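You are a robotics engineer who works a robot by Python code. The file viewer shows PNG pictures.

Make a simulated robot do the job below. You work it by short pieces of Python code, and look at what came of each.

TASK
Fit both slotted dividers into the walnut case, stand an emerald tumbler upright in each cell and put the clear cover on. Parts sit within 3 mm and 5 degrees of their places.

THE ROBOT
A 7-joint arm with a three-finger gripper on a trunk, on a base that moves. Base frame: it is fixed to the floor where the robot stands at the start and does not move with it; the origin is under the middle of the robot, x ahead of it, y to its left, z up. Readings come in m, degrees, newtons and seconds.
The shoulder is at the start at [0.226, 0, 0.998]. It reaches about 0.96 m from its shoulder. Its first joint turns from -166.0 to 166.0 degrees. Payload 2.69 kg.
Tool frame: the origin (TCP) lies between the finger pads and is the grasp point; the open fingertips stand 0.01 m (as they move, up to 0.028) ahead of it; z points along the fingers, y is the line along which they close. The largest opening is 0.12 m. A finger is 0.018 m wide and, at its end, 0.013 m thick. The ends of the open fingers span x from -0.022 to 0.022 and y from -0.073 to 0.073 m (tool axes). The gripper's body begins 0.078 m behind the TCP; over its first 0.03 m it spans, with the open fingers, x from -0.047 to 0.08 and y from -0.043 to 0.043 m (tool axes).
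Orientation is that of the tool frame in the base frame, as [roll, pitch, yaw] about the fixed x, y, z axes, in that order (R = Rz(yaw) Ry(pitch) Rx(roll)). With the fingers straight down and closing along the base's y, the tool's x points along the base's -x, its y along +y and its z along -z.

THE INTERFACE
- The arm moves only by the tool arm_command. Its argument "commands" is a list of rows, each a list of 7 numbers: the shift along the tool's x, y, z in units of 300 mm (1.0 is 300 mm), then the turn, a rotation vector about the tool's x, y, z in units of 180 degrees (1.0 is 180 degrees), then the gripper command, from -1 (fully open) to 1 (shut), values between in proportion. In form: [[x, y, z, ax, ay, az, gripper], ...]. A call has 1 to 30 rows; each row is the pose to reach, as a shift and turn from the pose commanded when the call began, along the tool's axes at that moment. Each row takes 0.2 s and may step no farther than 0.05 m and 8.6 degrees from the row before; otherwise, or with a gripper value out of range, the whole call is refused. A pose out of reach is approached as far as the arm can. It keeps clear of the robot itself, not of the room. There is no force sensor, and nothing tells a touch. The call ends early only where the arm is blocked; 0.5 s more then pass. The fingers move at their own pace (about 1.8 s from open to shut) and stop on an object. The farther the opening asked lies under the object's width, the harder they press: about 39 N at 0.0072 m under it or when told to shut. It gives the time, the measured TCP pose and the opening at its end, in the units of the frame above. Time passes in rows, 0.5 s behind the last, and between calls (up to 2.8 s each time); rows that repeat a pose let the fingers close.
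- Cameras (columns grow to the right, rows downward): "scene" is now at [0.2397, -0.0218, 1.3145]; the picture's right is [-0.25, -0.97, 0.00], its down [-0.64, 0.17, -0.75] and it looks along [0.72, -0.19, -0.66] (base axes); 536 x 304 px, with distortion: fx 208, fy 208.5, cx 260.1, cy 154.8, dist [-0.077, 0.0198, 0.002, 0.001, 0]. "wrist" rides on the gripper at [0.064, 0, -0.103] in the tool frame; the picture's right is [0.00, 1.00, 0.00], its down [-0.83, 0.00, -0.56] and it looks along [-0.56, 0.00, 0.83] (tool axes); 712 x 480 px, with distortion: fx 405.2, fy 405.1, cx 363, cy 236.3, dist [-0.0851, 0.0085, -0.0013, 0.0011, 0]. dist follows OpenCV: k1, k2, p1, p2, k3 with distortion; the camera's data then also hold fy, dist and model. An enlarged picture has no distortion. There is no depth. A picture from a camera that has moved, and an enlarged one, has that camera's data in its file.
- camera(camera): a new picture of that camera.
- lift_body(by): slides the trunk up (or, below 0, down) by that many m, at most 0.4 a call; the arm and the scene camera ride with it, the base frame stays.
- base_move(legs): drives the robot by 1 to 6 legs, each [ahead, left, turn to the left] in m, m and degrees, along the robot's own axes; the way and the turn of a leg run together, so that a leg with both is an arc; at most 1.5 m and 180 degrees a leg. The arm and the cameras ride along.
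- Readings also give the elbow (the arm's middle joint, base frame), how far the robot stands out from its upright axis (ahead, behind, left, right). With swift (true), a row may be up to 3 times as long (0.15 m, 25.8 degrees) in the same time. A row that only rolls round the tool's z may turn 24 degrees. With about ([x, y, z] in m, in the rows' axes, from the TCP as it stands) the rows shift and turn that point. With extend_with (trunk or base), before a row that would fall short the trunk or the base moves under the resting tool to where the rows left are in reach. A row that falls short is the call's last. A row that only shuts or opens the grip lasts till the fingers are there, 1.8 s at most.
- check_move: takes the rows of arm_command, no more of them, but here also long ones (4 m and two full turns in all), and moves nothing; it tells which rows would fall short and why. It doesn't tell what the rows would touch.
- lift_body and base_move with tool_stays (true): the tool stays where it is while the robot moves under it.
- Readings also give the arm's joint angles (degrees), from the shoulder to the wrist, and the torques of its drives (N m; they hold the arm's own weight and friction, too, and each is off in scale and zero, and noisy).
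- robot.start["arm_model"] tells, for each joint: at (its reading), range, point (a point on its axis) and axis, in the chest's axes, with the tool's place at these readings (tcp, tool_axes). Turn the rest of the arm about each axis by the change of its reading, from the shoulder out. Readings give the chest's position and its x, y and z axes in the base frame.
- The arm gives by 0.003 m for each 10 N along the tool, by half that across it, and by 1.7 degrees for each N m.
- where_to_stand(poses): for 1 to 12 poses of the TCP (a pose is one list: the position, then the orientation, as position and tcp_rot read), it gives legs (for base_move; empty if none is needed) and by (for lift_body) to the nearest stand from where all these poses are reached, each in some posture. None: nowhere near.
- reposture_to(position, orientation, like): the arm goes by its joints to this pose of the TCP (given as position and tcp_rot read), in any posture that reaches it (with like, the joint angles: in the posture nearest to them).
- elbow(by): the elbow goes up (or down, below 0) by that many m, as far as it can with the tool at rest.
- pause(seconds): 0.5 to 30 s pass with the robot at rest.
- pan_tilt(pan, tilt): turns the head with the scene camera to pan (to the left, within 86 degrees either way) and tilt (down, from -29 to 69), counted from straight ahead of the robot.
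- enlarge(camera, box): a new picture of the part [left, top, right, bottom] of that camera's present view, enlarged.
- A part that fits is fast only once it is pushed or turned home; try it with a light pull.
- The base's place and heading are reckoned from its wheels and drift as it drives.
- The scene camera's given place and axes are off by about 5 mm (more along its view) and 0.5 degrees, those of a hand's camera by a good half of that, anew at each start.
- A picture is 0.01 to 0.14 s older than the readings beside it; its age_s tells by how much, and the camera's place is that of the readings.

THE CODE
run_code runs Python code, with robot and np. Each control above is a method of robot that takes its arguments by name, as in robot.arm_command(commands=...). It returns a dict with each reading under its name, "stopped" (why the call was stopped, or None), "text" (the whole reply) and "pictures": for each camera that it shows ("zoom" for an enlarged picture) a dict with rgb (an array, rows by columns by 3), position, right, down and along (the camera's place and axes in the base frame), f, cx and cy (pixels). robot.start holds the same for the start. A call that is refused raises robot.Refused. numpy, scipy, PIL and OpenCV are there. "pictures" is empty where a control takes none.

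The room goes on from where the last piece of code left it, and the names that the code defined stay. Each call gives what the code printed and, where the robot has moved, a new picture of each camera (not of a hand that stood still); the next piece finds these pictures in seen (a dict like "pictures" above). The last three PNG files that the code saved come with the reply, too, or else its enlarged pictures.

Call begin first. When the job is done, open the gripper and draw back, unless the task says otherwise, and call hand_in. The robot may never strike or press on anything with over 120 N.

Request:
begin()

```text
The code runs in /workdir/runs/start0.
t: 0.0
position: [0.457, -0.1947, 1.0697]
tcp_rot: [180.0, 0.0, 180.0]
grip_width: 0.1198
joint angles: [-25.6, 109.8, 48.3, 118.2, 49.8, 113.0, 71.3]
joint torques: [-0.58, 12.83, -9.44, -5.45, -0.02, 0.0, 0.06]
elbow: [0.5378, 0.1191, 1.1417]
trunk travel left (down, up): [-0.575, 0.038]
robot x, y, heading: [0.0014, 0.0002, -0.1]
stands out: [0.61, 0.306, 0.306, 0.306]
chest position: [0.1255, -0.0004, 0.9987]
chest axes: [[1.0, 0.0, 0.0], [0.0, 1.0, 0.0], [0.0, 0.0, 1.0]]
head pan, tilt: [-14.6, 41.7]
at 0 s; pictures: scene, wrist
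```

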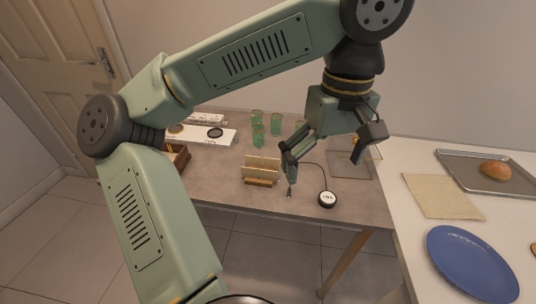

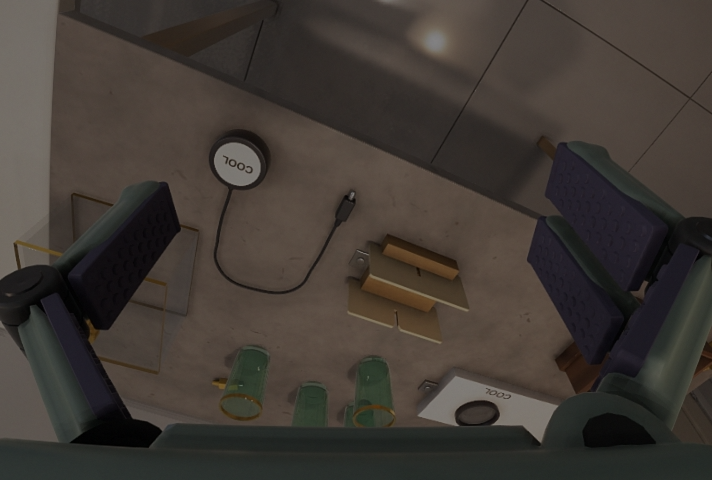

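```python
import json
print({k:(v if k!='pictures' else None) for k,v in robot.start.items()})
for k,p in robot.start['pictures'].items():
    print(k,{a:b for a,b in p.items() if a!='rgb'})
r=robot.enlarge(camera='scene',box=[150,90,400,230])
print(r['text'])
print({a:b for a,b in r['pictures']['zoom'].items() if a!='rgb'}, r['pictures']['zoom']['rgb'].shape)
```

```text
{'stopped': None, 'text': 't: 0.0\nposition: [0.457, -0.1947, 1.0697]\ntcp_rot: [180.0, 0.0, 180.0]\ngrip_width: 0.1198\njoint angles: [-25.6, 109.8, 48.3, 118.2, 49.8, 113.0, 71.3]\njoint torques: [-0.58, 12.83, -9.44, -5.45, -0.02, 0.0, 0.06]\nelbow: [0.5378, 0.1191, 1.1417]\ntrunk travel left (down, up): [-0.575, 0.038]\nrobot x, y, heading: [0.0014, 0.0002, -0.1]\nstands out: [0.61, 0.306, 0.306, 0.306]\nchest position: [0.1255, -0.0004, 0.9987]\nchest axes: [[1.0, 0.0, 0.0], [0.0, 1.0, 0.0], [0.0, 0.0, 1.0]]\nhead pan, tilt: [-14.6, 41.7]', 't': 0.0, 'position': [0.457, -0.1947, 1.0697], 'tcp_rot': [180.0, 0.0, 180.0], 'grip_width': 0.1198, 'joint angles': [-25.6, 109.8, 48.3, 118.2, 49.8, 113.0, 71.3], 'joint torques': [-0.58, 12.83, -9.44, -5.45, -0.02, 0.0, 0.06], 'elbow': [0.5378, 0.1191, 1.1417], 'trunk travel left (down, up)': [-0.575, 0.038], 'robot x, y, heading': [0.0014, 0.0002, -0.1], 'stands out': [0.61, 0.306, 0.306, 0.306], 'chest position': [0.1255, -0.0004, 0.9987], 'chest axes': [[1.0, 0.0, 0.0], [0.0, 1.0, 0.0], [0.0, 0.0, 1.0]], 'head pan, tilt': [-14.6, 41.7], 'pictures': None, 'arm_model': {'at': [-25.62, 109.84, 48.3, 118.18, 49.75, 113.0, 71.3], 'range': [[-164.0, 164.0], [-66.0, 124.0], [-147.0, 147.0], [2.0, 147.0], [-164.0, 164.0], [-115.0, 115.0], [-172.0, 172.0]], 'point': [[0.1, 0.0, 0.1], [0.1, 0.0, 0.0], [0.1916, 0.0439, 0.0367], [0.4096, 0.1192, 0.1443], [0.4039, 0.0186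, 0.2103], [0.3315, -0.1948, 0.3061], [0.3315, -0.1948, 0.2361]], 'axis': [[0.0, 0.0, -1.0], [0.4324, -0.9017, 0.0], [0.8482, 0.4067, 0.3394], [0.5161, -0.4902, -0.7023], [-0.2955, -0.8716, 0.3912], [0.9471, -0.321, 0.0002], [0.0, -0.0005, -1.0]], 'slides': [False, False, False, False, False, False, False], 'tcp': [0.3315, -0.1949, 0.0707], 'tool_axes': [[-1.0, 0.0005, 0.0], [0.0005, 1.0, -0.0005], [0.0, -0.0005, -1.0]]}}
scene {'position': array([ 0.2397, -0.0218,  1.3145]), 'right': array([-0.2522, -0.9677,  0.    ]), 'down': array([-0.6432,  0.1677, -0.7471]), 'along': array([ 0.7229, -0.1884, -0.6647]), 'f': 208.0, 'cx': 260.1, 'cy': 154.8, 'fy': 208.5, 'dist': array([-0.077 ,  0.0198,  0.002 ,  0.001 ,  0.    ]), 'model': 'radial', 'age_s': 0.037}
wrist {'position': array([ 0.3938, -0.1959,  1.1717]), 'right': array([-4.4e-03,  1.0e+00, -2.0e-04]), 'down': array([0.8317, 0.0038, 0.5552]), 'along': array([ 0.5552,  0.0023, -0.8317]), 'f': 405.2, 'cx': 363.0, 'cy': 236.3, 'fy': 405.1, 'dist': array([-0.0851,  0.0085, -0.0013,  0.0011,  0.    ]), 'model': 'radial', 'age_s': 0.027}
2.07 times; it has an f, cx and cy of its own
{'position': array([ 0.2397, -0.0218,  1.3145]), 'right': array([-0.2522, -0.9677,  0.    ]), 'down': array([-0.6432,  0.1677, -0.7471]), 'along': array([ 0.7229, -0.1884, -0.6647]), 'f': 430.3, 'cx': 235.0, 'cy': 142.4, 'age_s': 0.037} (306, 536, 3)
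at 0 s; pictures: 002_zoom.png
```

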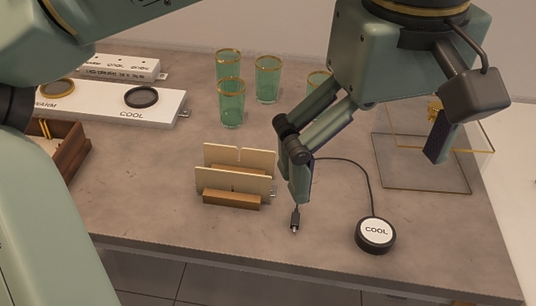

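```python
import cv2, numpy as np
from PIL import Image
from scipy.spatial.transform import Rotation as Rot
np.set_printoptions(precision=4,suppress=True)
def Kd(p):
    K=np.array([[p['f'],0,p['cx']],[0,p.get('fy',p['f']),p['cy']],[0,0,1.]])
    return K,np.array(p.get('dist',np.zeros(5)),float)
def Rc(p):
    R=np.array([p['right'],p['down'],p['along']],float).T
    u,s,vt=np.linalg.svd(R); return u@vt
def ray(p,uv):
    K,d=Kd(p)
    n=cv2.undistortPointsIter(np.array([[uv]],float),K,d,None,None,(3,50,1e-9))[0,0]
    v=Rc(p)@np.array([n[0],n[1],1.]); return np.array(p['position'],float),v/np.linalg.norm(v)
def onz(p,uv,z):
    o,v=ray(p,uv); return o+v*(z-o[2])/v[2]
def proj(p,P):
    K,d=Kd(p); P=np.atleast_2d(np.array(P,float))
    c=(P-np.array(p['position']))@Rc(p)
    return cv2.projectPoints(c,np.zeros(3),np.zeros(3),K,d)[0].reshape(-1,2)
def tri(obs):
    A=np.zeros((3,3));b=np.zeros(3)
    for p,uv in obs:
        o,v=ray(p,uv);M=np.eye(3)-np.outer(v,v);A+=M;b+=M@o
    X=np.linalg.solve(A,b)
    return X,[np.round(proj(p,X)[0]-np.array(uv),1) for p,uv in obs]
S0=robot.start['pictures']['scene'];W0=robot.start['pictures']['wrist']
print('puck',tri([(S0,(328,198)),(W0,(238,163))]))
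print('plug',tri([(S0,(289,195)),(W0,(352,194))]))
print('glass rim',tri([(S0,(258,126)),(W0,(374,415))]))
print(tri([(S0,(245,183)),(W0,(458,273))]))
```

```text
puck (array([ 0.5569, -0.3197,  0.7977]), [array([0.3, 0.2]), array([0.8, 0.9])])
plug (array([ 0.5889, -0.2049,  0.8076]), [array([0.7, 0.9]), array([1.4, 3. ])])
glass rim (array([ 0.879 , -0.18  ,  0.8708]), [array([-0. ,  0.7]), array([-0.4,  2.1])])
(array([ 0.6832, -0.0853,  0.8039]), [array([-0.5, -1.7]), array([-0.5, -4.8])])
at 0 s; pictures: none, as the robot has not moved
```

```python
print(onz(S0,(175,160),0.8), onz(S0,(260,168),0.8), onz(S0,(350,165),0.78))
def Rrpy(r): return Rot.from_euler('xyz',r,degrees=True).as_matrix()
def rpy(R): return Rot.from_matrix(R).as_euler('xyz',degrees=True)
def Rz(a): return Rot.from_euler('z',a,degrees=True).as_matrix()
def Ry(a): return Rot.from_euler('y',a,degrees=True).as_matrix()
def Rx(a): return Rot.from_euler('x',a,degrees=True).as_matrix()
RD=Rrpy([180,0,180])
class St: pass
st=St(); st.p=np.array(robot.start['position']); st.R=Rrpy(robot.start['tcp_rot']); st.g=-1.0; st.last=robot.start
def gw(w): return float(np.clip(1-2*w/0.12,-1,1))
def sync(r):
    st.p=np.array(r['position']);st.R=Rrpy(r['tcp_rot']);st.last=r
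def rows_to(p,R,g,step,astep,p0=None,R0=None):
    p0=st.p if p0 is None else p0; R0=st.R if R0 is None else R0
    rv=Rot.from_matrix(R0.T@R).as_rotvec()
    n=int(max(1,np.ceil(np.linalg.norm(p-p0)/step-1e-9),np.ceil(np.degrees(np.linalg.norm(rv))/astep-1e-9)))
    return [(p0+(p-p0)*k/n, R0@Rot.from_rotvec(rv*k/n).as_matrix(), g) for k in range(1,n+1)]
def torows(poses):
    return [list(map(float,st.R.T@(p-st.p)/0.3))+list(map(float,Rot.from_matrix(st.R.T@R).as_rotvec()/np.pi))+[float(g)] for p,R,g in poses]
def show(r):
    print('t',r['t'],'pos',r['position'],'rot',r['tcp_rot'],'w',r['grip_width'],'stop',r['stopped'],'| err mm',np.round((np.array(r['position'])-st.p)*1000,1),'ang',np.round(np.degrees(Rot.from_matrix(Rrpy(r['tcp_rot'])@st.R.T).as_rotvec()),2))
    print('   q',r['joint angles'],'tau',r['joint torques'],'elbow',r['elbow'])
def run(poses,quiet=False,**kw):
    for i in range(0,len(poses),30):
        ch=poses[i:i+30]
        r=robot.arm_command(commands=torows(ch),**kw)
        st.last=r
        if r['stopped']:
            print('STOPPED',r['text']); sync(r); st.g=ch[-1][2]; return r
        st.p,st.R,st.g=ch[-1]
    if not quiet: show(r)
    return r
def move(p=None,R=None,g=None,step=0.035,astep=6,hold=0,quiet=False,**kw):
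    p=st.p if p is None else np.array(p,float); R=st.R if R is None else R; g=st.g if g is None else g
    ps=rows_to(p,R,g,step,astep); ps+= [ps[-1]]*hold
    return run(ps,quiet,**kw)
def check(p,R=None):
    R=st.R if R is None else R
    r=robot.check_move(commands=torows([(np.array(p,float),R,st.g)])); print(r['text']); return r
check([0.55,0.1,1.05])
print(robot.where_to_stand(poses=[[0.7,0.25,0.85,180,0,180],[0.65,-0.45,0.85,180,0,180],[0.95,-0.18,0.85,180,0,180]])['text'])
```

```text
[0.8507 0.1418 0.8   ] [ 0.7328 -0.1499  0.8   ] [ 0.6823 -0.4819  0.78  ]
every row is in reach
legs: [[0.15, -0.075, 0.0]]
by: 0.0
at 0 s; pictures: scene, wrist
```

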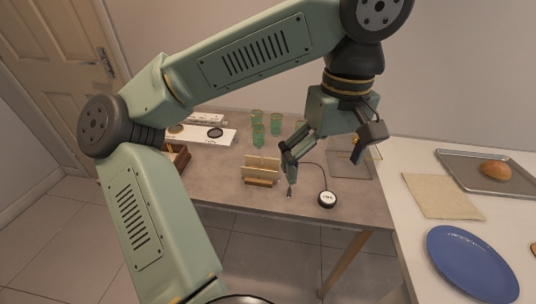

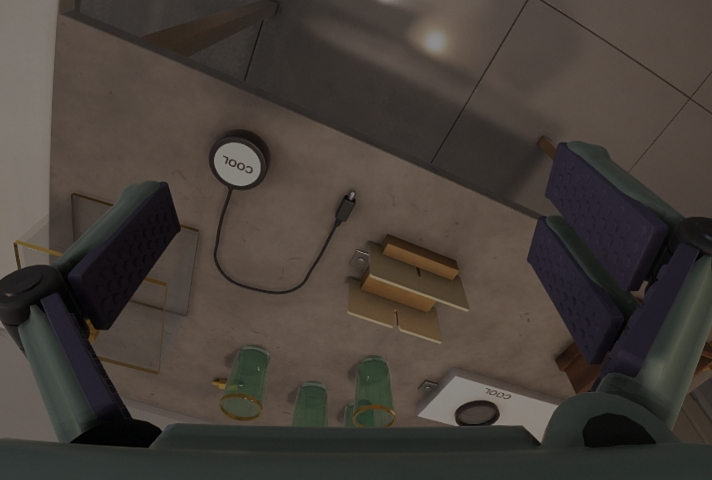

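```python
a=onz(W0,(68,16),0.78);b=onz(W0,(535,218),0.78);print(a,b,np.degrees(np.arctan2(*(b-a)[[1,0]])))
print(onz(S0,(394,225),0.78),onz(S0,(195,198),0.78))
r=move([0.62,0.15,1.09],Rz(-23)@RD)
```

```text
[ 0.4179 -0.4625  0.78  ] [0.6293 0.0018 0.78  ] 65.52013051291787
[ 0.4313 -0.4698  0.78  ] [0.6748 0.0777 0.78  ]
t 2.9 pos [0.6208, 0.1508, 1.0902] rot [179.9, -0.1, 157.2] w 0.1198 stop None | err mm [0.8 0.8 0.2] ang [0.13 0.05 0.2 ]
   q [-74.4, 112.5, 58.9, 96.1, 61.4, 115.8, 168.2] tau [-0.15, 16.37, -11.19, -3.7, 0.19, -0.11, 0.02] elbow [0.3435, 0.307, 1.1537]
at 3 s; pictures: scene, wrist
```

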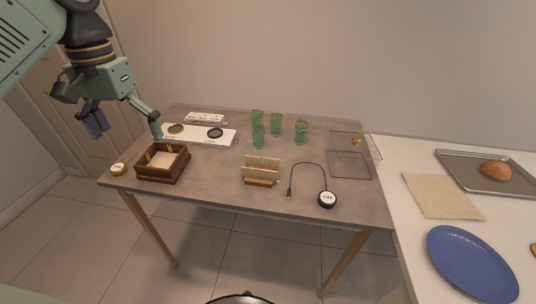

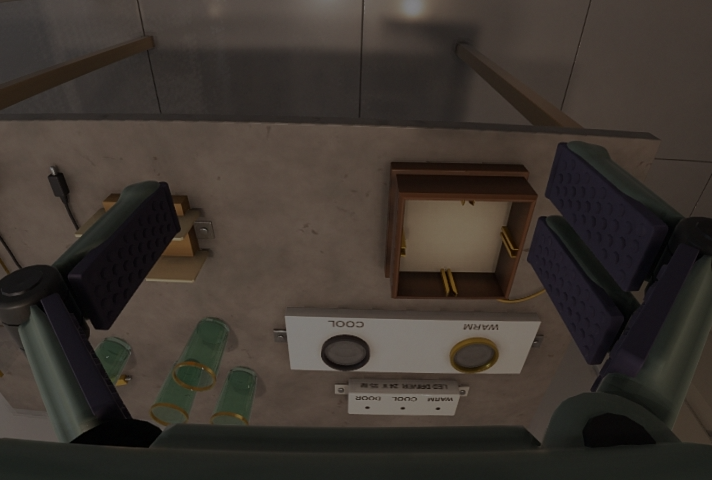

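```python
S1=seen['scene'];W1=seen['wrist']
z1=robot.enlarge(camera='wrist',box=[370,150,560,310])['pictures']['zoom']
z2=robot.enlarge(camera='scene',box=[225,100,315,195])['pictures']['zoom']
z3=robot.enlarge(camera='scene',box=[300,115,400,190])['pictures']['zoom']
```

```text
at 3 s; pictures: 008_zoom.png, 009_zoom.png, 010_zoom.png
```

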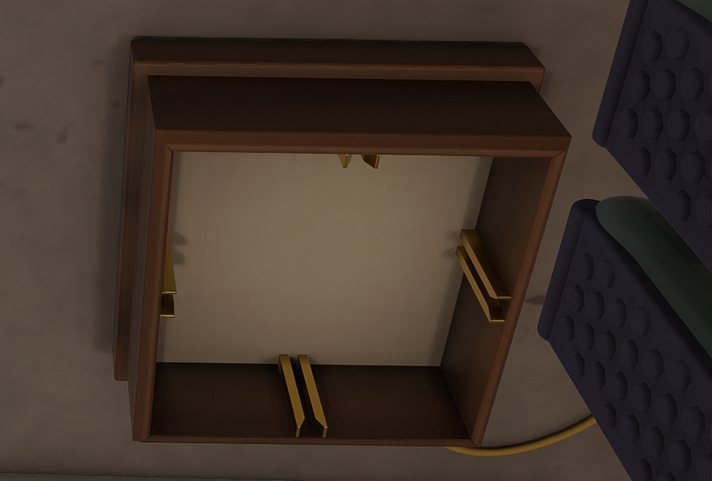

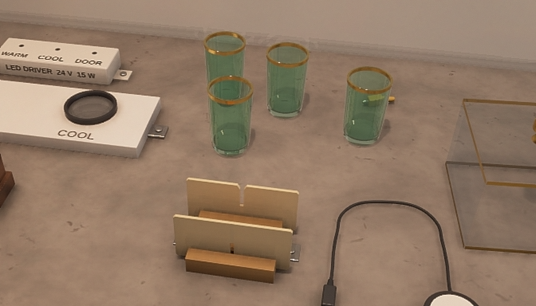

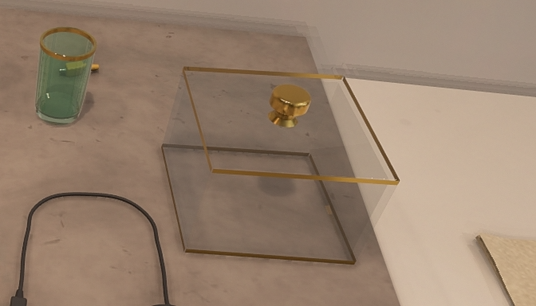

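```python
r=robot.pan_tilt(pan=45,tilt=62)
r=robot.camera(camera='scene'); Image.fromarray(r['pictures']['scene']['rgb']).resize((1072,608)).save('left.png')
r=robot.pan_tilt(pan=-15,tilt=45)
for nm,uv in [('case',(163,158)),('cover',(356,140)),('g1',(257,112)),('g2',(276,115)),('g4',(302,123)),('div',(260,168))]:
    P=onz(S1,uv,{'case':0.84,'cover':0.92,'div':0.84}.get(nm,0.87)); print(nm,P,Rz(24)@P)
```

```text
case [0.825  0.1707 0.84  ] [0.6843 0.4915 0.84  ]
cover [ 0.6611 -0.4448  0.92  ] [ 0.7849 -0.1374  0.92  ]
g1 [ 0.9885 -0.2036  0.87  ] [0.9859 0.2161 0.87  ]
g2 [ 0.9452 -0.2735  0.87  ] [0.9747 0.1347 0.87  ]
g4 [ 0.863  -0.3536  0.87  ] [0.9322 0.028  0.87  ]
div [ 0.6948 -0.1402  0.84  ] [0.6918 0.1545 0.84  ]
at 6 s; pictures: scene, wrist, left.png
```

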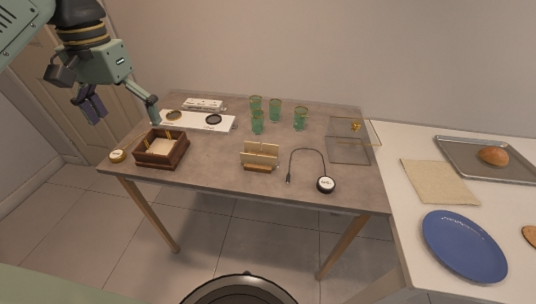

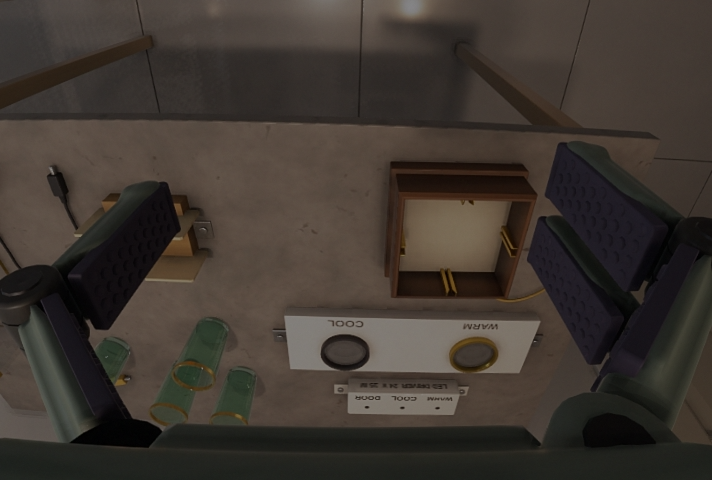

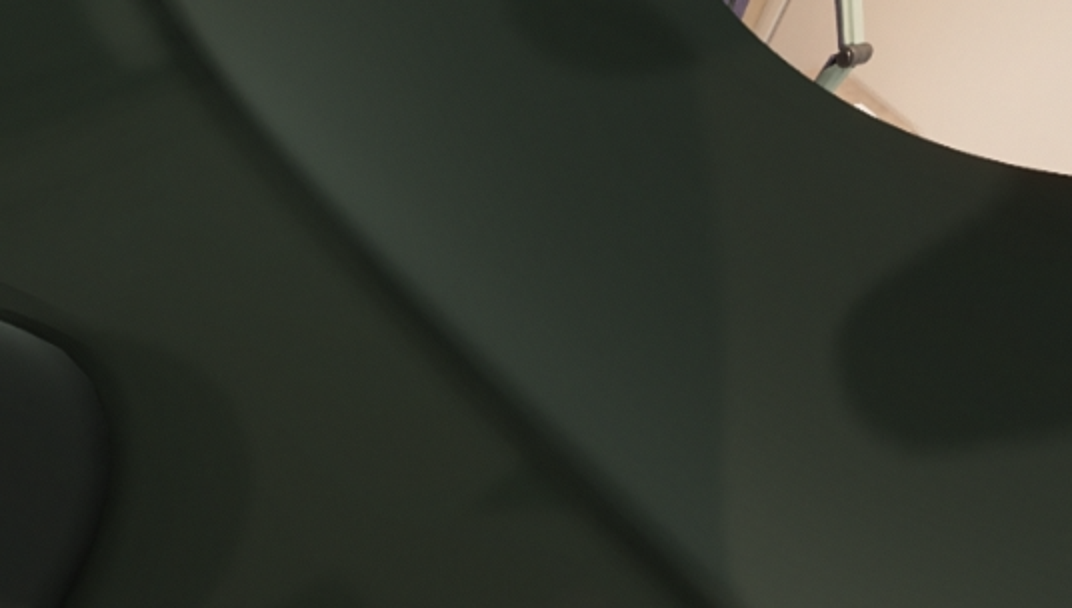

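```python
AM=robot.start['arm_model']
q0=np.array(AM['at']);PT=np.array(AM['point']);AX=np.array(AM['axis']);AX/=np.linalg.norm(AX,axis=1)[:,None];RG=np.array(AM['range'])
T0p=np.array(AM['tcp']);T0R=Rot.from_matrix(np.array(AM['tool_axes']).T).as_matrix()
def fk(q,full=False):
    R=np.eye(3);t=np.zeros(3);pts=[];axs=[]
    for i in range(7):
        pts.append(R@PT[i]+t);axs.append(R@AX[i])
        Ri=Rot.from_rotvec(AX[i]*np.radians(q[i]-q0[i])).as_matrix()
        t=t+R@(PT[i]-Ri@PT[i]);R=R@Ri
    p=R@T0p+t;RR=R@T0R
    return (p,RR,np.array(pts),np.array(axs)) if full else (p,RR)
print(fk(st.last['joint angles'])[0]+np.array(st.last['chest position']),st.last['position'])
from scipy.optimize import least_squares
def ik(p,R,qi,w=1e-4,qref=None):
    qref=qi if qref is None else qref
    def f(q):
        a,b=fk(q);return np.r_[(a-p)*100,Rot.from_matrix(b@R.T).as_rotvec()*30,(q-qref)*w]
    s=least_squares(f,np.clip(qi,RG[:,0]+.6,RG[:,1]-.6),bounds=(RG[:,0]+.5,RG[:,1]-.5),max_nfev=60)
    return s.x,np.linalg.norm(s.fun[:6])
qs=np.array(st.last['joint angles'])
import time;t0=time.time()
for bu,bv in [(0.13,0.2),(0.13,0.3),(0.05,0.25)]:
  print('base',bu,bv)
  for nm,(u,v) in dict(case=(0.685,0.49),div=(0.69,0.155),g1=(0.985,0.216),g4=(0.93,0.03),cover=(0.785,-0.137)).items():
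    for z in (0.86,1.05):
        q,e=ik(np.array([u-bu-0.1255,v-bv,z-0.9987]),RD,q0.copy())
        print(nm,z,np.round(q),round(e,3))
print(time.time()-t0)
```

```text
[0.62   0.1501 1.0898] [0.6208, 0.1508, 1.0902]
base 0.13 0.2
case 0.86 [-97.  86.  73. 114.  86. 107. 162.] 0.0
case 1.05 [-94. 107.  61.  98.  66. 114. 165.] 0.0
div 0.86 [-57.  86.  71. 133.  80. 107. 103.] 0.0
div 1.05 [-53. 106.  52. 116.  56. 114. 105.] 0.0
g1 0.86 [-35.  93.  79.  68.  91. 102. 147.] 0.0
g1 1.05 [-26. 111.  77.  45.  83. 114. 157.] 0.0
g4 0.86 [-22.  94.  80.  77.  89. 101. 124.] 0.0
g4 1.05 [-15. 111.  75.  58.  79. 114. 132.] 0.0
cover 0.86 [-8. 96. 82. 91. 84. 98. 96.] 0.0
cover 1.05 [ -3. 115.  77.  74.  68. 108. 103.] 0.0
base 0.13 0.3
case 0.86 [-90.  84.  70. 125.  84. 110. 144.] 0.0
case 1.05 [-88. 107.  56. 109.  61. 114. 147.] 0.0
div 0.86 [-39.  87.  72. 128.  81. 106.  90.] 0.0
div 1.05 [-36. 106.  55. 111.  59. 114.  92.] 0.0
g1 0.86 [-25.  93.  79.  66.  92. 101. 139.] 0.0
g1 1.05 [-15. 112.  78.  42.  83. 113. 149.] 0.0
g4 0.86 [ -8.  94.  81.  66.  90. 100. 121.] 0.0
g4 1.05 [  2. 112.  79.  43.  82. 113. 132.] 0.0
cover 0.86 [ 9. 97. 84. 73. 85. 98. 98.] 0.0
cover 1.05 [ 16. 116.  85.  53.  72. 109. 107.] 0.0
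base 0.05 0.25
case 0.86 [-83.  89.  74. 107.  87. 105. 155.] 0.0
case 1.05 [-79. 108.  64.  91.  70. 114. 159.] 0.0
div 0.86 [-44.  87.  73. 117.  85. 107. 106.] 0.0
div 1.05 [-41. 107.  60. 101.  65. 114. 110.] 0.0
g1 0.86 [-11.  97.  86.  27.  91.  98. 164.] 0.0
g1 1.05 [ -3. 113.  91.  11.  84. 108. 171.] 3.421
g4 0.86 [ -3.  96.  83.  42.  91.  99. 140.] 0.0
g4 1.05 [ 12. 113.  90.  11.  85. 110. 155.] 1.949
cover 0.86 [  5.  96.  84.  64.  87.  98. 110.] 0.0
cover 1.05 [ 15. 115.  87.  40.  75. 110. 122.] 0.0
4.54965615272522
at 6 s; pictures: none, as the robot has not moved
```

```python
r=robot.base_move(legs=[[0,0,-24],[0.14,0.24,0]]);print(r['text']);sync(r)
r=robot.pan_tilt(pan=-8,tilt=48)
```

```text
t: 10.2
position: [0.8583, 0.0329, 1.089]
tcp_rot: [179.9, 0.0, 132.3]
grip_width: 0.1198
joint angles: [-74.3, 112.6, 58.9, 96.2, 61.4, 115.7, 168.0]
joint torques: [-0.73, 16.32, -11.34, -3.63, 0.22, -0.06, 0.08]
elbow: [0.6741, 0.291, 1.1563]
trunk travel left (down, up): [-0.576, 0.038]
robot x, y, heading: [0.2307, 0.1592, -24.8]
stands out: [0.672, 0.306, 0.377, 0.306]
chest position: [0.3456, 0.1052, 0.9982]
chest axes: [[0.9069, -0.4212, 0.0002], [0.4212, 0.9069, 0.0002], [-0.0002, -0.0001, 1.0]]
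head pan, tilt: [-14.9, 45.1]
at 11 s; pictures: scene, wrist
```

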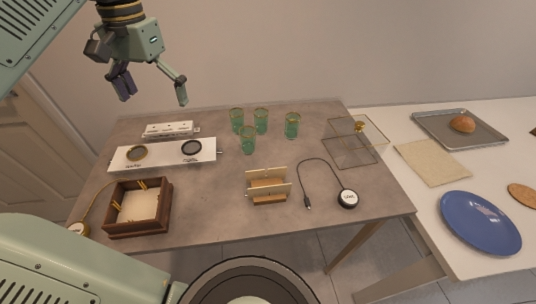

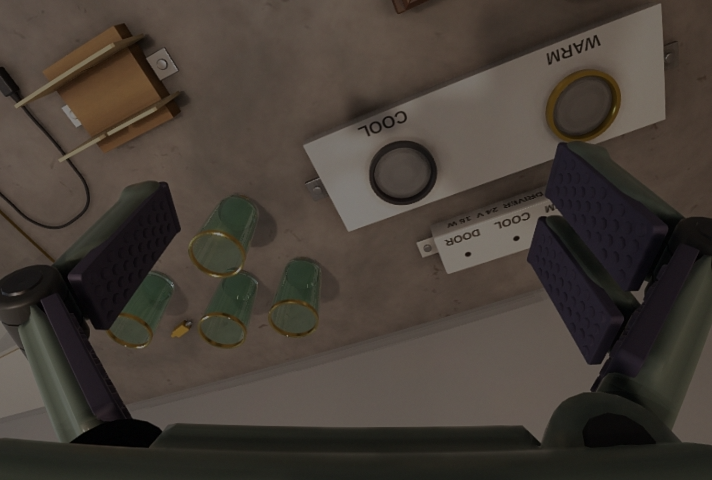

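```python
TH=-24.5
RW=Rz(TH)
def B(p): return RW@np.array(p,float)
def Wv(p): return RW.T@np.array(p,float)
def RT(psi,tilt=0): return Rz(TH+psi)@RD@Ry(tilt)
def mv(p=None,psi=None,**kw):
    return move(None if p is None else B(p),None if psi is None else RT(psi),**kw)
def here():
    r=st.last;R=RW.T@Rrpy(r['tcp_rot'])@RD.T
    print('W pos',Wv(r['position']),'rpy',np.round(rpy(R),2),'w',r['grip_width'],'cmd',Wv(st.p))
V={}
def snap(name,box=None,cam='wrist'):
    r=robot.camera(camera=cam) if box is None else robot.enlarge(camera=cam,box=[int(x) for x in box])
    p=dict(r['pictures'][cam if box is None else 'zoom'])
    p['tp']=np.array(st.last['position']);p['tR']=Rrpy(st.last['tcp_rot']);p['cam']=cam
    V[name]=p;return p
def bright(im,g=0.65,k=1.0):
    return (np.clip(k*(im/255.)**g,0,1)*255).astype(np.uint8)
def save(name,im,g=0.7,s=1):
    im=bright(im,g)
    if s!=1: im=cv2.resize(im,None,fx=s,fy=s,interpolation=cv2.INTER_CUBIC)
    Image.fromarray(im).save(name+'.png')
print(Wv(onz(seen['scene'],(137,194),0.85)))
r=mv([0.66,0.49,1.0],0);here()
r=robot.pause(seconds=0.5);st.last=r;here()
p=snap('c0')
print(st.last['joint angles'])
```

```text
[0.6996 0.5015 0.85  ]
t 12.7 pos [0.8068, 0.1748, 1.0016] rot [-180.0, 0.1, 155.6] w 0.1198 stop None | err mm [3.  2.6 1.6] ang [-0.04 -0.09  0.1 ]
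   q [-101.4, 104.5, 61.4, 113.6, 63.9, 108.8, 159.3] tau [-0.45, 15.32, -11.1, -3.99, 0.03, 0.13, 0.09] elbow [0.5506, 0.3896, 1.1063]
W pos [0.6617 0.4936 1.0016] rpy [-0.  -0.1  0.1] w 0.1198 cmd [0.66 0.49 1.  ]
W pos [0.6618 0.4935 1.0013] rpy [ 0.   0.  -0.1] w 0.1198 cmd [0.66 0.49 1.  ]
[-101.3, 104.6, 61.5, 113.6, 64.0, 108.8, 159.3]
at 13 s; pictures: scene, wrist
```

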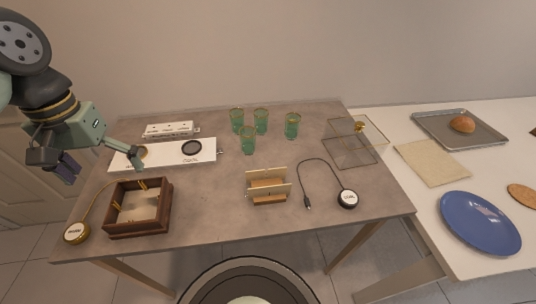

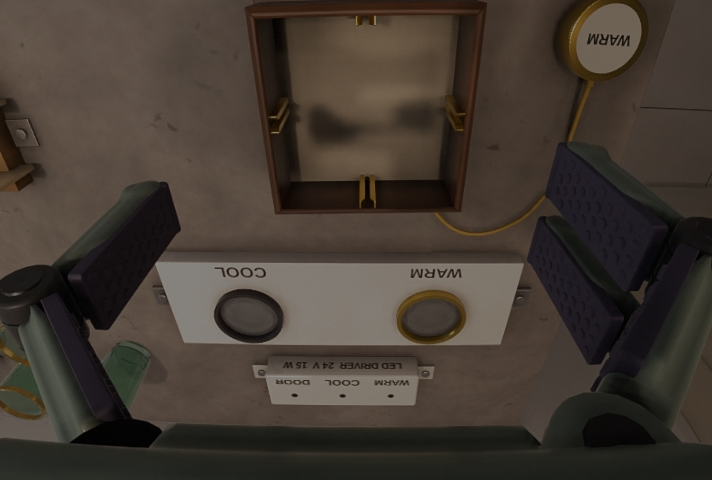

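```python
sync(st.last)
def settle(p=None,R=None,tol=0.0004,atol=0.25,n=2,quiet=True):
    # free-air correction: make the measured pose equal to the wish
    p=st.p.copy() if p is None else p; R=st.R.copy() if R is None else R
    for i in range(n):
        r=robot.pause(seconds=0.5); sync(r)
        e=np.linalg.norm(st.p-p); a=np.degrees(Rot.from_matrix(st.R.T@R).magnitude())
        if e<tol and a<atol: break
        move(p,R,quiet=True)
    else:
        r=robot.pause(seconds=0.5); sync(r)
    if not quiet: here()
def rest():
    r=robot.pause(seconds=0.5); sync(r); return r
def boxof(p,Pw,m=10):
    uv=proj(p,[B(x) for x in Pw]); a=uv.min(0)-m;b=uv.max(0)+m
    return [max(0,a[0]),max(0,a[1]),min(712,b[0]),min(480,b[1])]
C0=np.array([0.68,0.50,0])
cb=[C0+[a,b,z] for a in(-.08,.08) for b in(-.08,.08) for z in (0.79,0.85)]
ims=[]
for psi in (0,90,180,265):
    d=Rz(psi)@np.array([-0.065,0,0])
    r=mv(C0+d+[0,0,0.975],psi,astep=8); rest(); here()
    p=snap(f'cal{psi}'); z=snap(f'calz{psi}',boxof(p,cb,0)); ims.append(p['rgb'])
save('m',np.vstack([np.hstack(ims[:2]),np.hstack(ims[2:])]))
```

```text
t 14.0 pos [0.7667, 0.1983, 0.9742] rot [-180.0, 0.2, 155.4] w 0.1198 stop None | err mm [-0.3 -1.6 -0.8] ang [-0.08 -0.18 -0.1 ]
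   q [-110.9, 103.5, 62.1, 121.5, 63.1, 105.3, 162.2] tau [-0.08, 14.47, -10.63, -4.11, 0.01, 0.15, 0.06] elbow [0.4946, 0.4062, 1.0986]
W pos [0.6157 0.4986 0.9737] rpy [ 0.  -0.1 -0.2] w 0.1198 cmd [0.6157 0.4986 0.9737]
t 17.3 pos [0.7961, 0.1138, 0.9748] rot [179.6, 0.2, -114.0] w 0.1198 stop None | err mm [-3.1 -0.  -0.2] ang [0.35 0.28 0.5 ]
   q [-99.6, 111.3, 66.7, 120.3, 59.8, 98.1, 61.8] tau [-0.29, 13.75, -11.48, -5.25, -0.13, 0.08, 0.11] elbow [0.5512, 0.3744, 1.1458]
W pos [0.6773 0.4336 0.9751] rpy [ 0.3 -0.1 90.5] w 0.1198 cmd [0.6773 0.4336 0.9751]
t 20.7 pos [0.8859, 0.1442, 0.9749] rot [179.8, -0.2, -24.5] w 0.1198 stop None | err mm [ 0.6 -1.8 -0.1] ang [-0.26 -0.1  -0.  ]
   q [-91.8, 112.0, 75.0, 103.0, 64.6, 98.4, -16.6] tau [-0.83, 15.86, -13.16, -3.52, 0.05, -0.2, 0.13] elbow [0.5983, 0.3543, 1.1425]
W pos [0.7463 0.4987 0.9749] rpy [  0.2   0.3 179.9] w 0.1198 cmd [0.7463 0.4987 0.9749]
t 23.7 pos [0.858, 0.2316, 0.9759] rot [-179.7, 0.1, 60.7] w 0.1198 stop None | err mm [-0.1  2.   0.9] ang [0.06 0.31 0.2 ]
   q [-103.0, 111.9, 74.6, 103.2, 64.7, 99.2, -90.7] tau [-0.06, 16.24, -12.45, -4.04, -0.04, -0.11, 0.11] elbow [0.5364, 0.3806, 1.1413]
W pos [0.6849 0.5662 0.9759] rpy [ -0.4  -0.1 -95.1] w 0.1198 cmd [0.6849 0.5662 0.9759]
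at 24 s; pictures: scene, wrist, m.png
```

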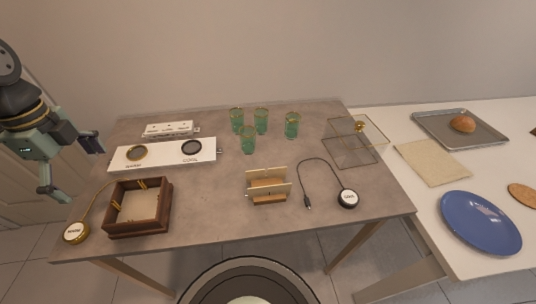

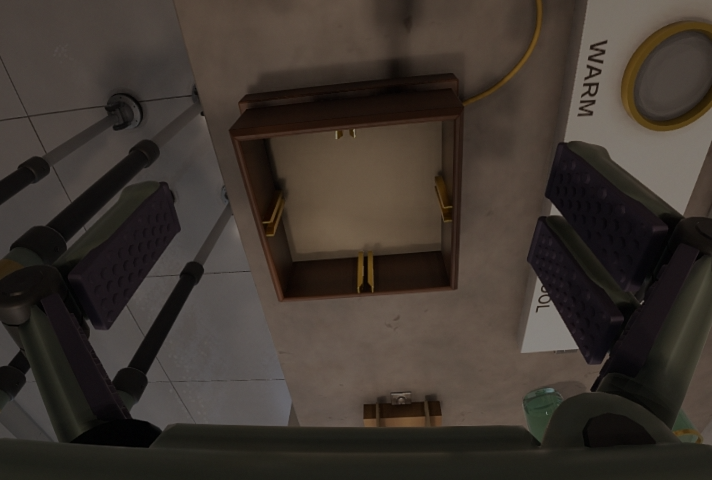

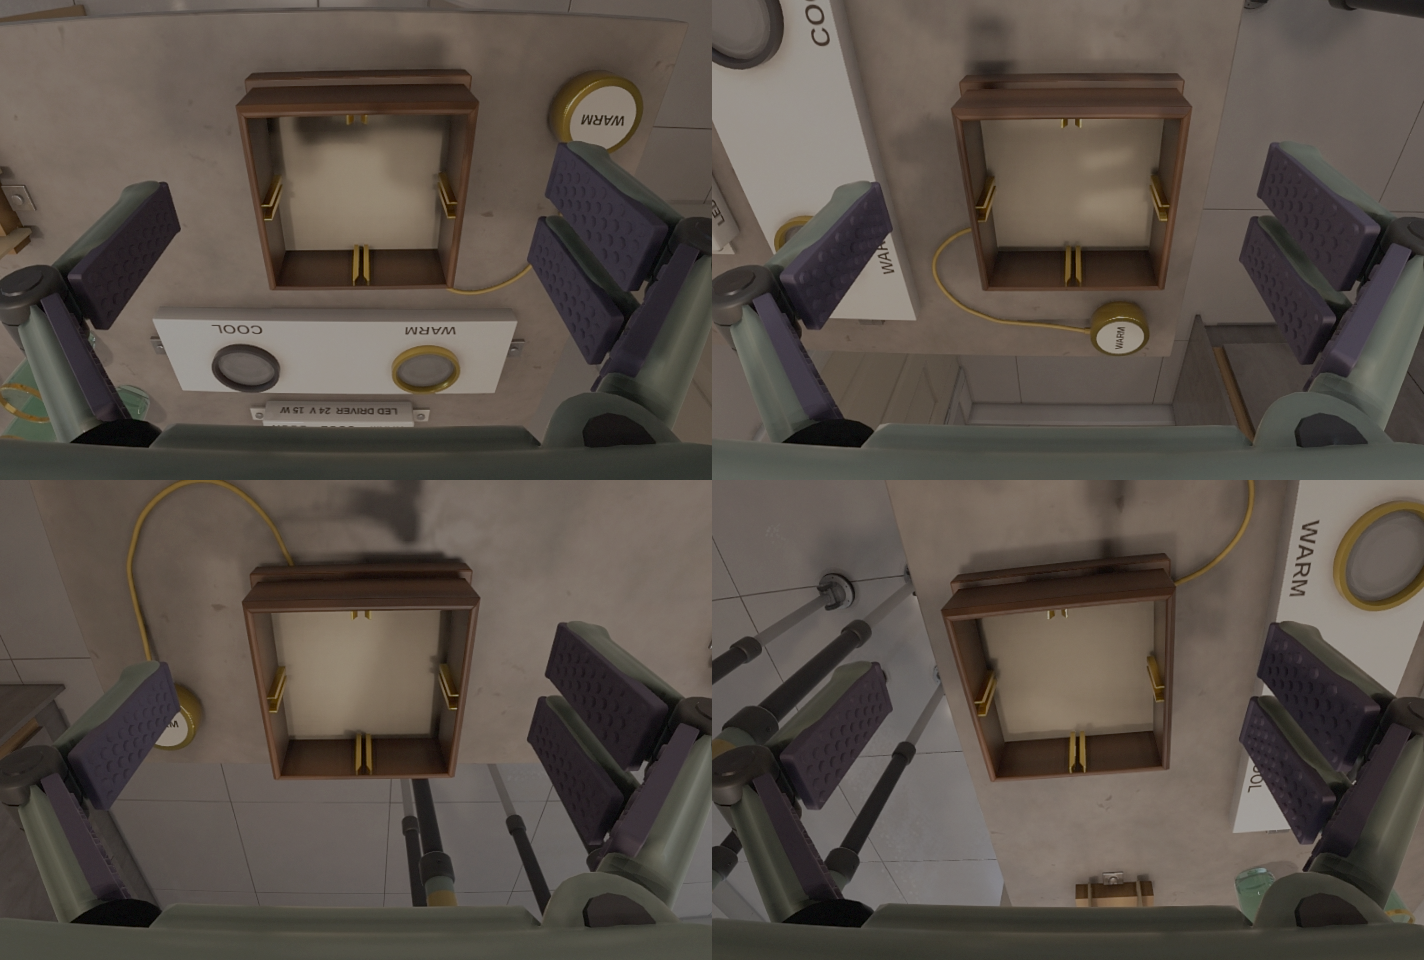

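```python
for k in (0,90,180,265): print(V[f'calz{k}']['rgb'].shape,V[f'calz{k}']['f'])
save('a',np.hstack([V['calz0']['rgb'],V['calz90']['rgb']]))
save('b',np.hstack([V['calz180']['rgb'],V['calz265']['rgb']]))
for k in (0,90,180,265):
    p=V[f'cal{k}']; print(p['tR'].T@(p['position']-p['tp']), Rot.from_matrix(p['tR'].T@Rc(p)).as_rotvec(degrees=True))
z=robot.enlarge(camera='wrist',box=[325,235,405,305])['pictures']['zoom'];save('c',z['rgb'])
```

```text
(481, 712, 3) 796.4
(481, 712, 3) 791.9
(481, 712, 3) 792.5
(481, 712, 3) 747.4
[ 0.0643 -0.0007 -0.1045] [-26.3255 -26.2694  86.8865]
[ 0.065   0.0013 -0.1029] [-26.4391 -26.4863  87.0372]
[ 0.0636  0.0004 -0.1016] [-26.5355 -26.462   86.9293]
[ 0.0636  0.0003 -0.1026] [-26.3677 -26.3271  86.8714]
at 24 s; pictures: a.png, b.png, c.png
```

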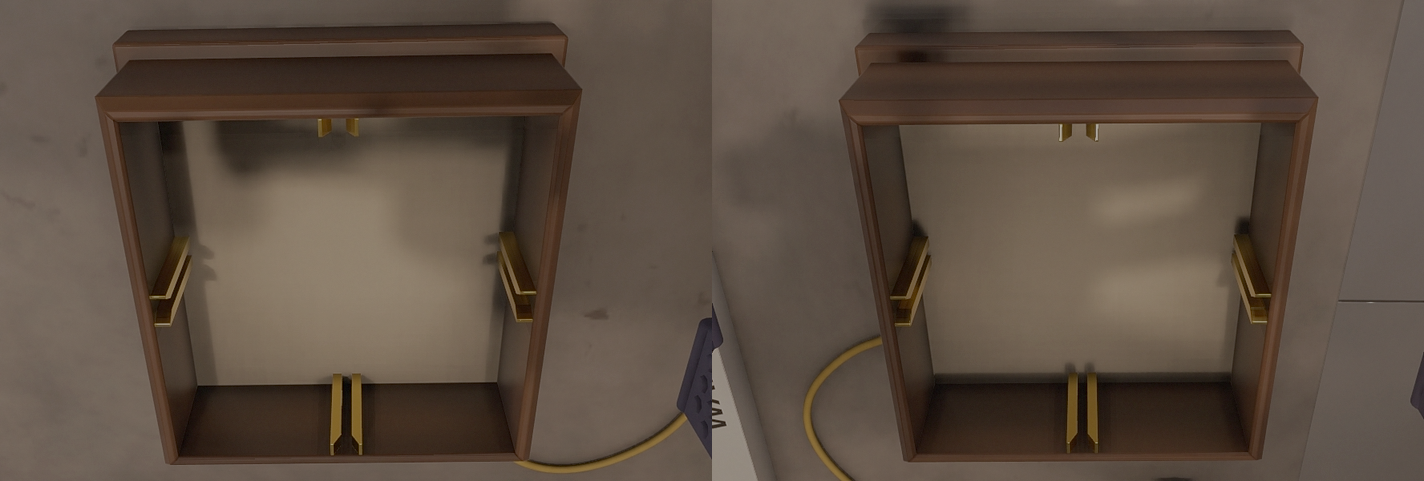

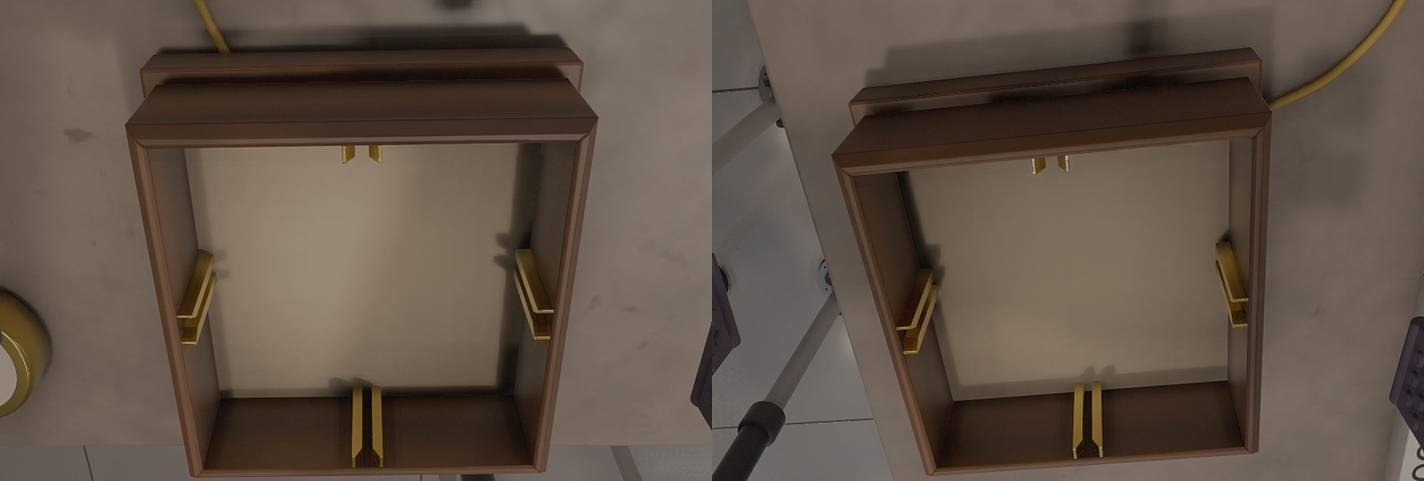

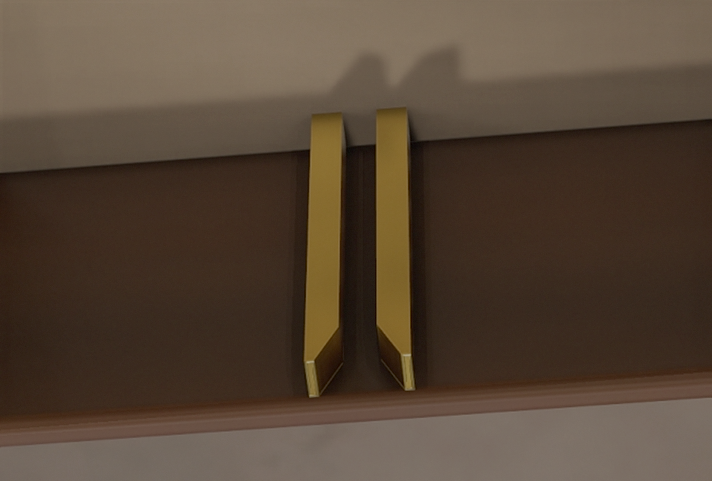

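```python
CP0=np.array([0.064,0,-0.103]); 
CR0=Rot.from_rotvec(np.mean([Rot.from_matrix(V[f'cal{k}']['tR'].T@Rc(V[f'cal{k}'])).as_rotvec() for k in (0,90,180,265)],0)).as_matrix()
print(CR0.T)
obs={ 'calz0':(0,dict(o=[(96,97),(581,90),(166,463),(529,461)],i=[(119,122),(559,115),(179,456),(516,453)],f=[(198,386),(497,382)])),
'calz90':(90,dict(o=[(127,100),(606,98),(192,461),(550,459)],i=[(151,124),(584,122),(204,453),(538,452)],f=[(222,383),(520,383)])),
'calz180':(180,dict(o=[(125,124),(598,118),(190,476),(546,472)],i=[(148,148),(576,141),(203,469),(534,465)],f=[(220,398),(515,394)])),
'calz265':(270,dict(o=[(120,155),(559,112),(215,474),(545,452)],i=[(143,176),(539,137),(224,467),(533,446)],f=[(241,401),(516,381)]))}
sg=np.array([(-1,-1),(-1,1),(1,-1),(1,1)],float)
def campose(p,he,src):
    if src=='tcp': pos=p['tp']+p['tR']@CP0;R=p['tR']@CR0
    elif src=='cam': pos=np.array(p['position']);R=Rc(p)
    else:
        pos=(p['tp']+p['tR']@CP0+np.array(p['position']))/2; R=Rot.from_matrix([p['tR']@CR0,Rc(p)]).mean().as_matrix()
    tR=R@CR0.T
    return pos+tR@he[:3], R@Rot.from_rotvec(he[3:6]).as_matrix()
def withpose(p,pos,R):
    q=dict(p);q['position']=pos;q['right'],q['down'],q['along']=R.T;return q
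def res(x,src):
    he=x[:6];cx,cy,yaw,a,b,zt,zf=x[6:13];out=[]
    for k,(psi,o) in obs.items():
        q=withpose(V[k],*campose(V[k],he,src))
        for key,h,z,s in (('o',b,zt,sg),('i',a,zt,sg),('f',a,zf,sg[2:])):
            P=[B(np.array([cx,cy,z])+Rz(yaw+psi)@np.array([u*h,v*h,0])) for u,v in s]
            out+=list((proj(q,P)-np.array(o[key])).ravel())
    return np.r_[out,he[:3]/0.003,he[3:]/0.005]
for src in('tcp','cam','avg'):
    s=least_squares(res,np.r_[np.zeros(6),0.68,0.5,0,0.06,0.066,0.85,0.8],args=(src,),x_scale='jac')
    print(src,s.x[:3]*1000,np.degrees(s.x[3:6]),s.x[6:],'rms',np.sqrt(np.mean(s.fun[:-6]**2)))
    print(np.round(s.fun[:-6].reshape(4,10,2).mean(1),1).tolist())
```

```text
[[ 0.0039  1.      0.0008]
 [-0.8317  0.0037 -0.5552]
 [-0.5552  0.0015  0.8317]]
tcp [ 3.3606  1.0332 -8.0599] [-0.1507  0.0743 -0.4834] [0.6763 0.4972 1.4298 0.0609 0.0666 0.8645 0.8224] rms 1.942092031710585
[[-1.2, -1.3], [-0.6, 0.5], [-0.4, 1.4], [2.4, -0.5]]
cam [11.8444  1.2172 -3.7515] [-0.1193 -0.0098 -0.3828] [0.6757 0.4966 1.3005 0.0649 0.0709 0.8455 0.8005] rms 1.8142661037151848
[[-0.2, -1.9], [-1.2, 0.5], [0.1, 1.0], [1.3, 0.5]]
avg [ 7.1854  1.124  -5.8394] [-0.139   0.0301 -0.4326] [0.676  0.4969 1.3639 0.0627 0.0685 0.8557 0.8123] rms 1.8214551469652427
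[[-0.7, -1.7], [-0.9, 0.5], [-0.1, 1.2], [1.8, -0.0]]
at 24 s; pictures: none, as the robot has not moved
```

```python
cb=[np.array([0.676,0.497,0])+[a,b,z] for a in(-.075,.075) for b in(-.075,.075) for z in (0.80,0.855)]
ims=[];log=[]
for i,(p,psi) in enumerate([((0.73,0.53,1.03),200),((0.70,0.50,0.92),180),((0.63,0.41,1.04),90),((0.72,0.42,1.0),90),((0.676,0.47,0.915),90),((0.645,0.497,0.915),0),((0.57,0.44,1.04),0),((0.61,0.55,0.99),0)]):
    cmd0=st.p.copy()
    r=mv(p,psi,astep=8,quiet=True); 
    if r['stopped']: break
    r=robot.pause(seconds=0.5); st.last=r; here()
    pp=snap(f'cb{i}'); z=snap(f'cbz{i}',boxof(pp,cb,0)); z['cmd']=(st.p.copy(),st.R.copy()); z['q']=r['joint angles'];z['chest']=(r['chest position'],r['chest axes']); ims.append(cv2.resize(z['rgb'],(356,240)))
save('m',np.vstack([np.hstack(ims[:4]),np.hstack(ims[4:])]))
```

```text
W pos [0.731  0.5293 1.0281] rpy [  -0.1    0.2 -160.1] w 0.1198 cmd [0.73 0.53 1.03]
W pos [0.7016 0.5006 0.9178] rpy [ -0.1   0.2 180. ] w 0.1198 cmd [0.7  0.5  0.92]
W pos [0.6309 0.4092 1.0374] rpy [-0.3 -0.3 89.7] w 0.1198 cmd [0.63 0.41 1.04]
W pos [0.7216 0.4208 0.9982] rpy [-0.3 -0.3 89.9] w 0.1198 cmd [0.72 0.42 1.  ]
W pos [0.6781 0.4696 0.915 ] rpy [-0.3 -0.3 89.8] w 0.1198 cmd [0.676 0.47  0.915]
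W pos [0.6448 0.4971 0.9146] rpy [-0.  -0.3  0.3] w 0.1198 cmd [0.645 0.497 0.915]
W pos [0.5702 0.4391 1.0386] rpy [ 0.2 -0.2 -0.1] w 0.1198 cmd [0.57 0.44 1.04]
W pos [0.6113 0.5497 0.9887] rpy [ 0.1 -0.3 -0.2] w 0.1198 cmd [0.61 0.55 0.99]
at 42 s; pictures: scene, wrist, m.png
```

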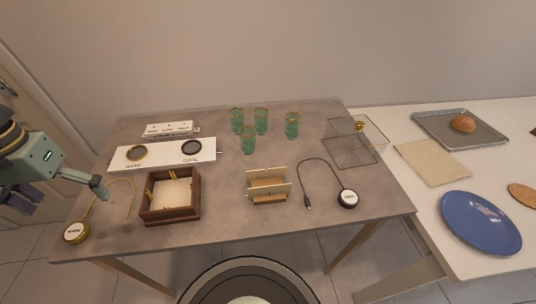

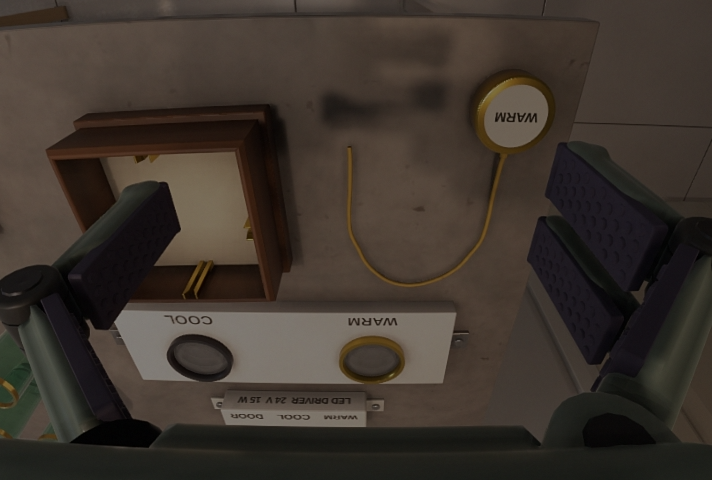

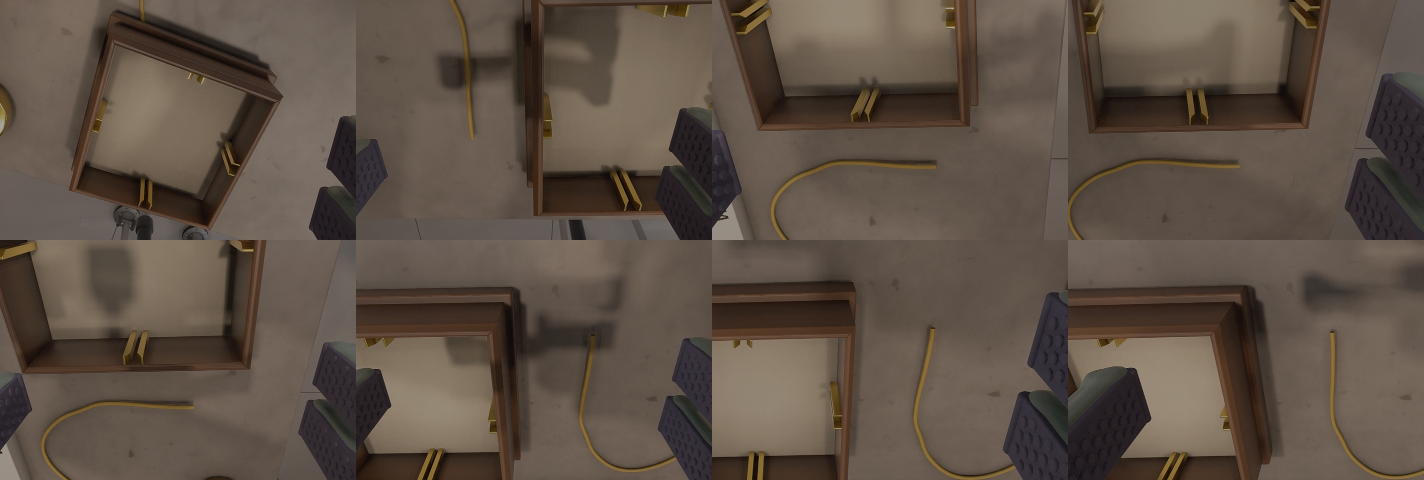

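```python
save('m',np.vstack([np.hstack([V['cb0']['rgb'],V['cb1']['rgb']]),np.hstack([V['cb2']['rgb'],V['cb4']['rgb']])]))
def ortho(p,c,half,z,ppm=3000):
    n=int(2*half*ppm); g=(np.arange(n)-n/2+.5)/ppm
    uu,vv=np.meshgrid(c[0]-g,c[1]-g,indexing='ij')   # up=+u, left=+v
    P=np.stack([uu,vv,np.full_like(uu,z)],-1).reshape(-1,3)@RW.T
    K,d=Kd(p); cc=(P-np.array(p['position']))@Rc(p); x=cc[:,0]/cc[:,2];y=cc[:,1]/cc[:,2];r2=x*x+y*y
    k=1+d[0]*r2+d[1]*r2*r2; xd=x*k+2*d[2]*x*y+d[3]*(r2+2*x*x); yd=y*k+d[2]*(r2+2*y*y)+2*d[3]*x*y
    mx=(K[0,0]*xd+K[0,2]);my=(K[1,1]*yd+K[1,2]); mx[(r2>3)|(cc[:,2]<0)]=-9
    return cv2.remap(p['rgb'],mx.reshape(n,n).astype('f4'),my.reshape(n,n).astype('f4'),cv2.INTER_LINEAR)
o=[ortho(V[k],(0.70,0.48),0.175,0.785,1000) for k in ('cal0','cal265','cb0','cb1','cb2','cb3','cb6','cb7')]
save('o',np.vstack([np.hstack(o[:4]),np.hstack(o[4:])]))
z=robot.enlarge(camera='scene',box=[50,120,230,250])['pictures']['zoom'];save('z',z['rgb'],1,2)
```

```text
at 42 s; pictures: m.png, o.png, z.png
```

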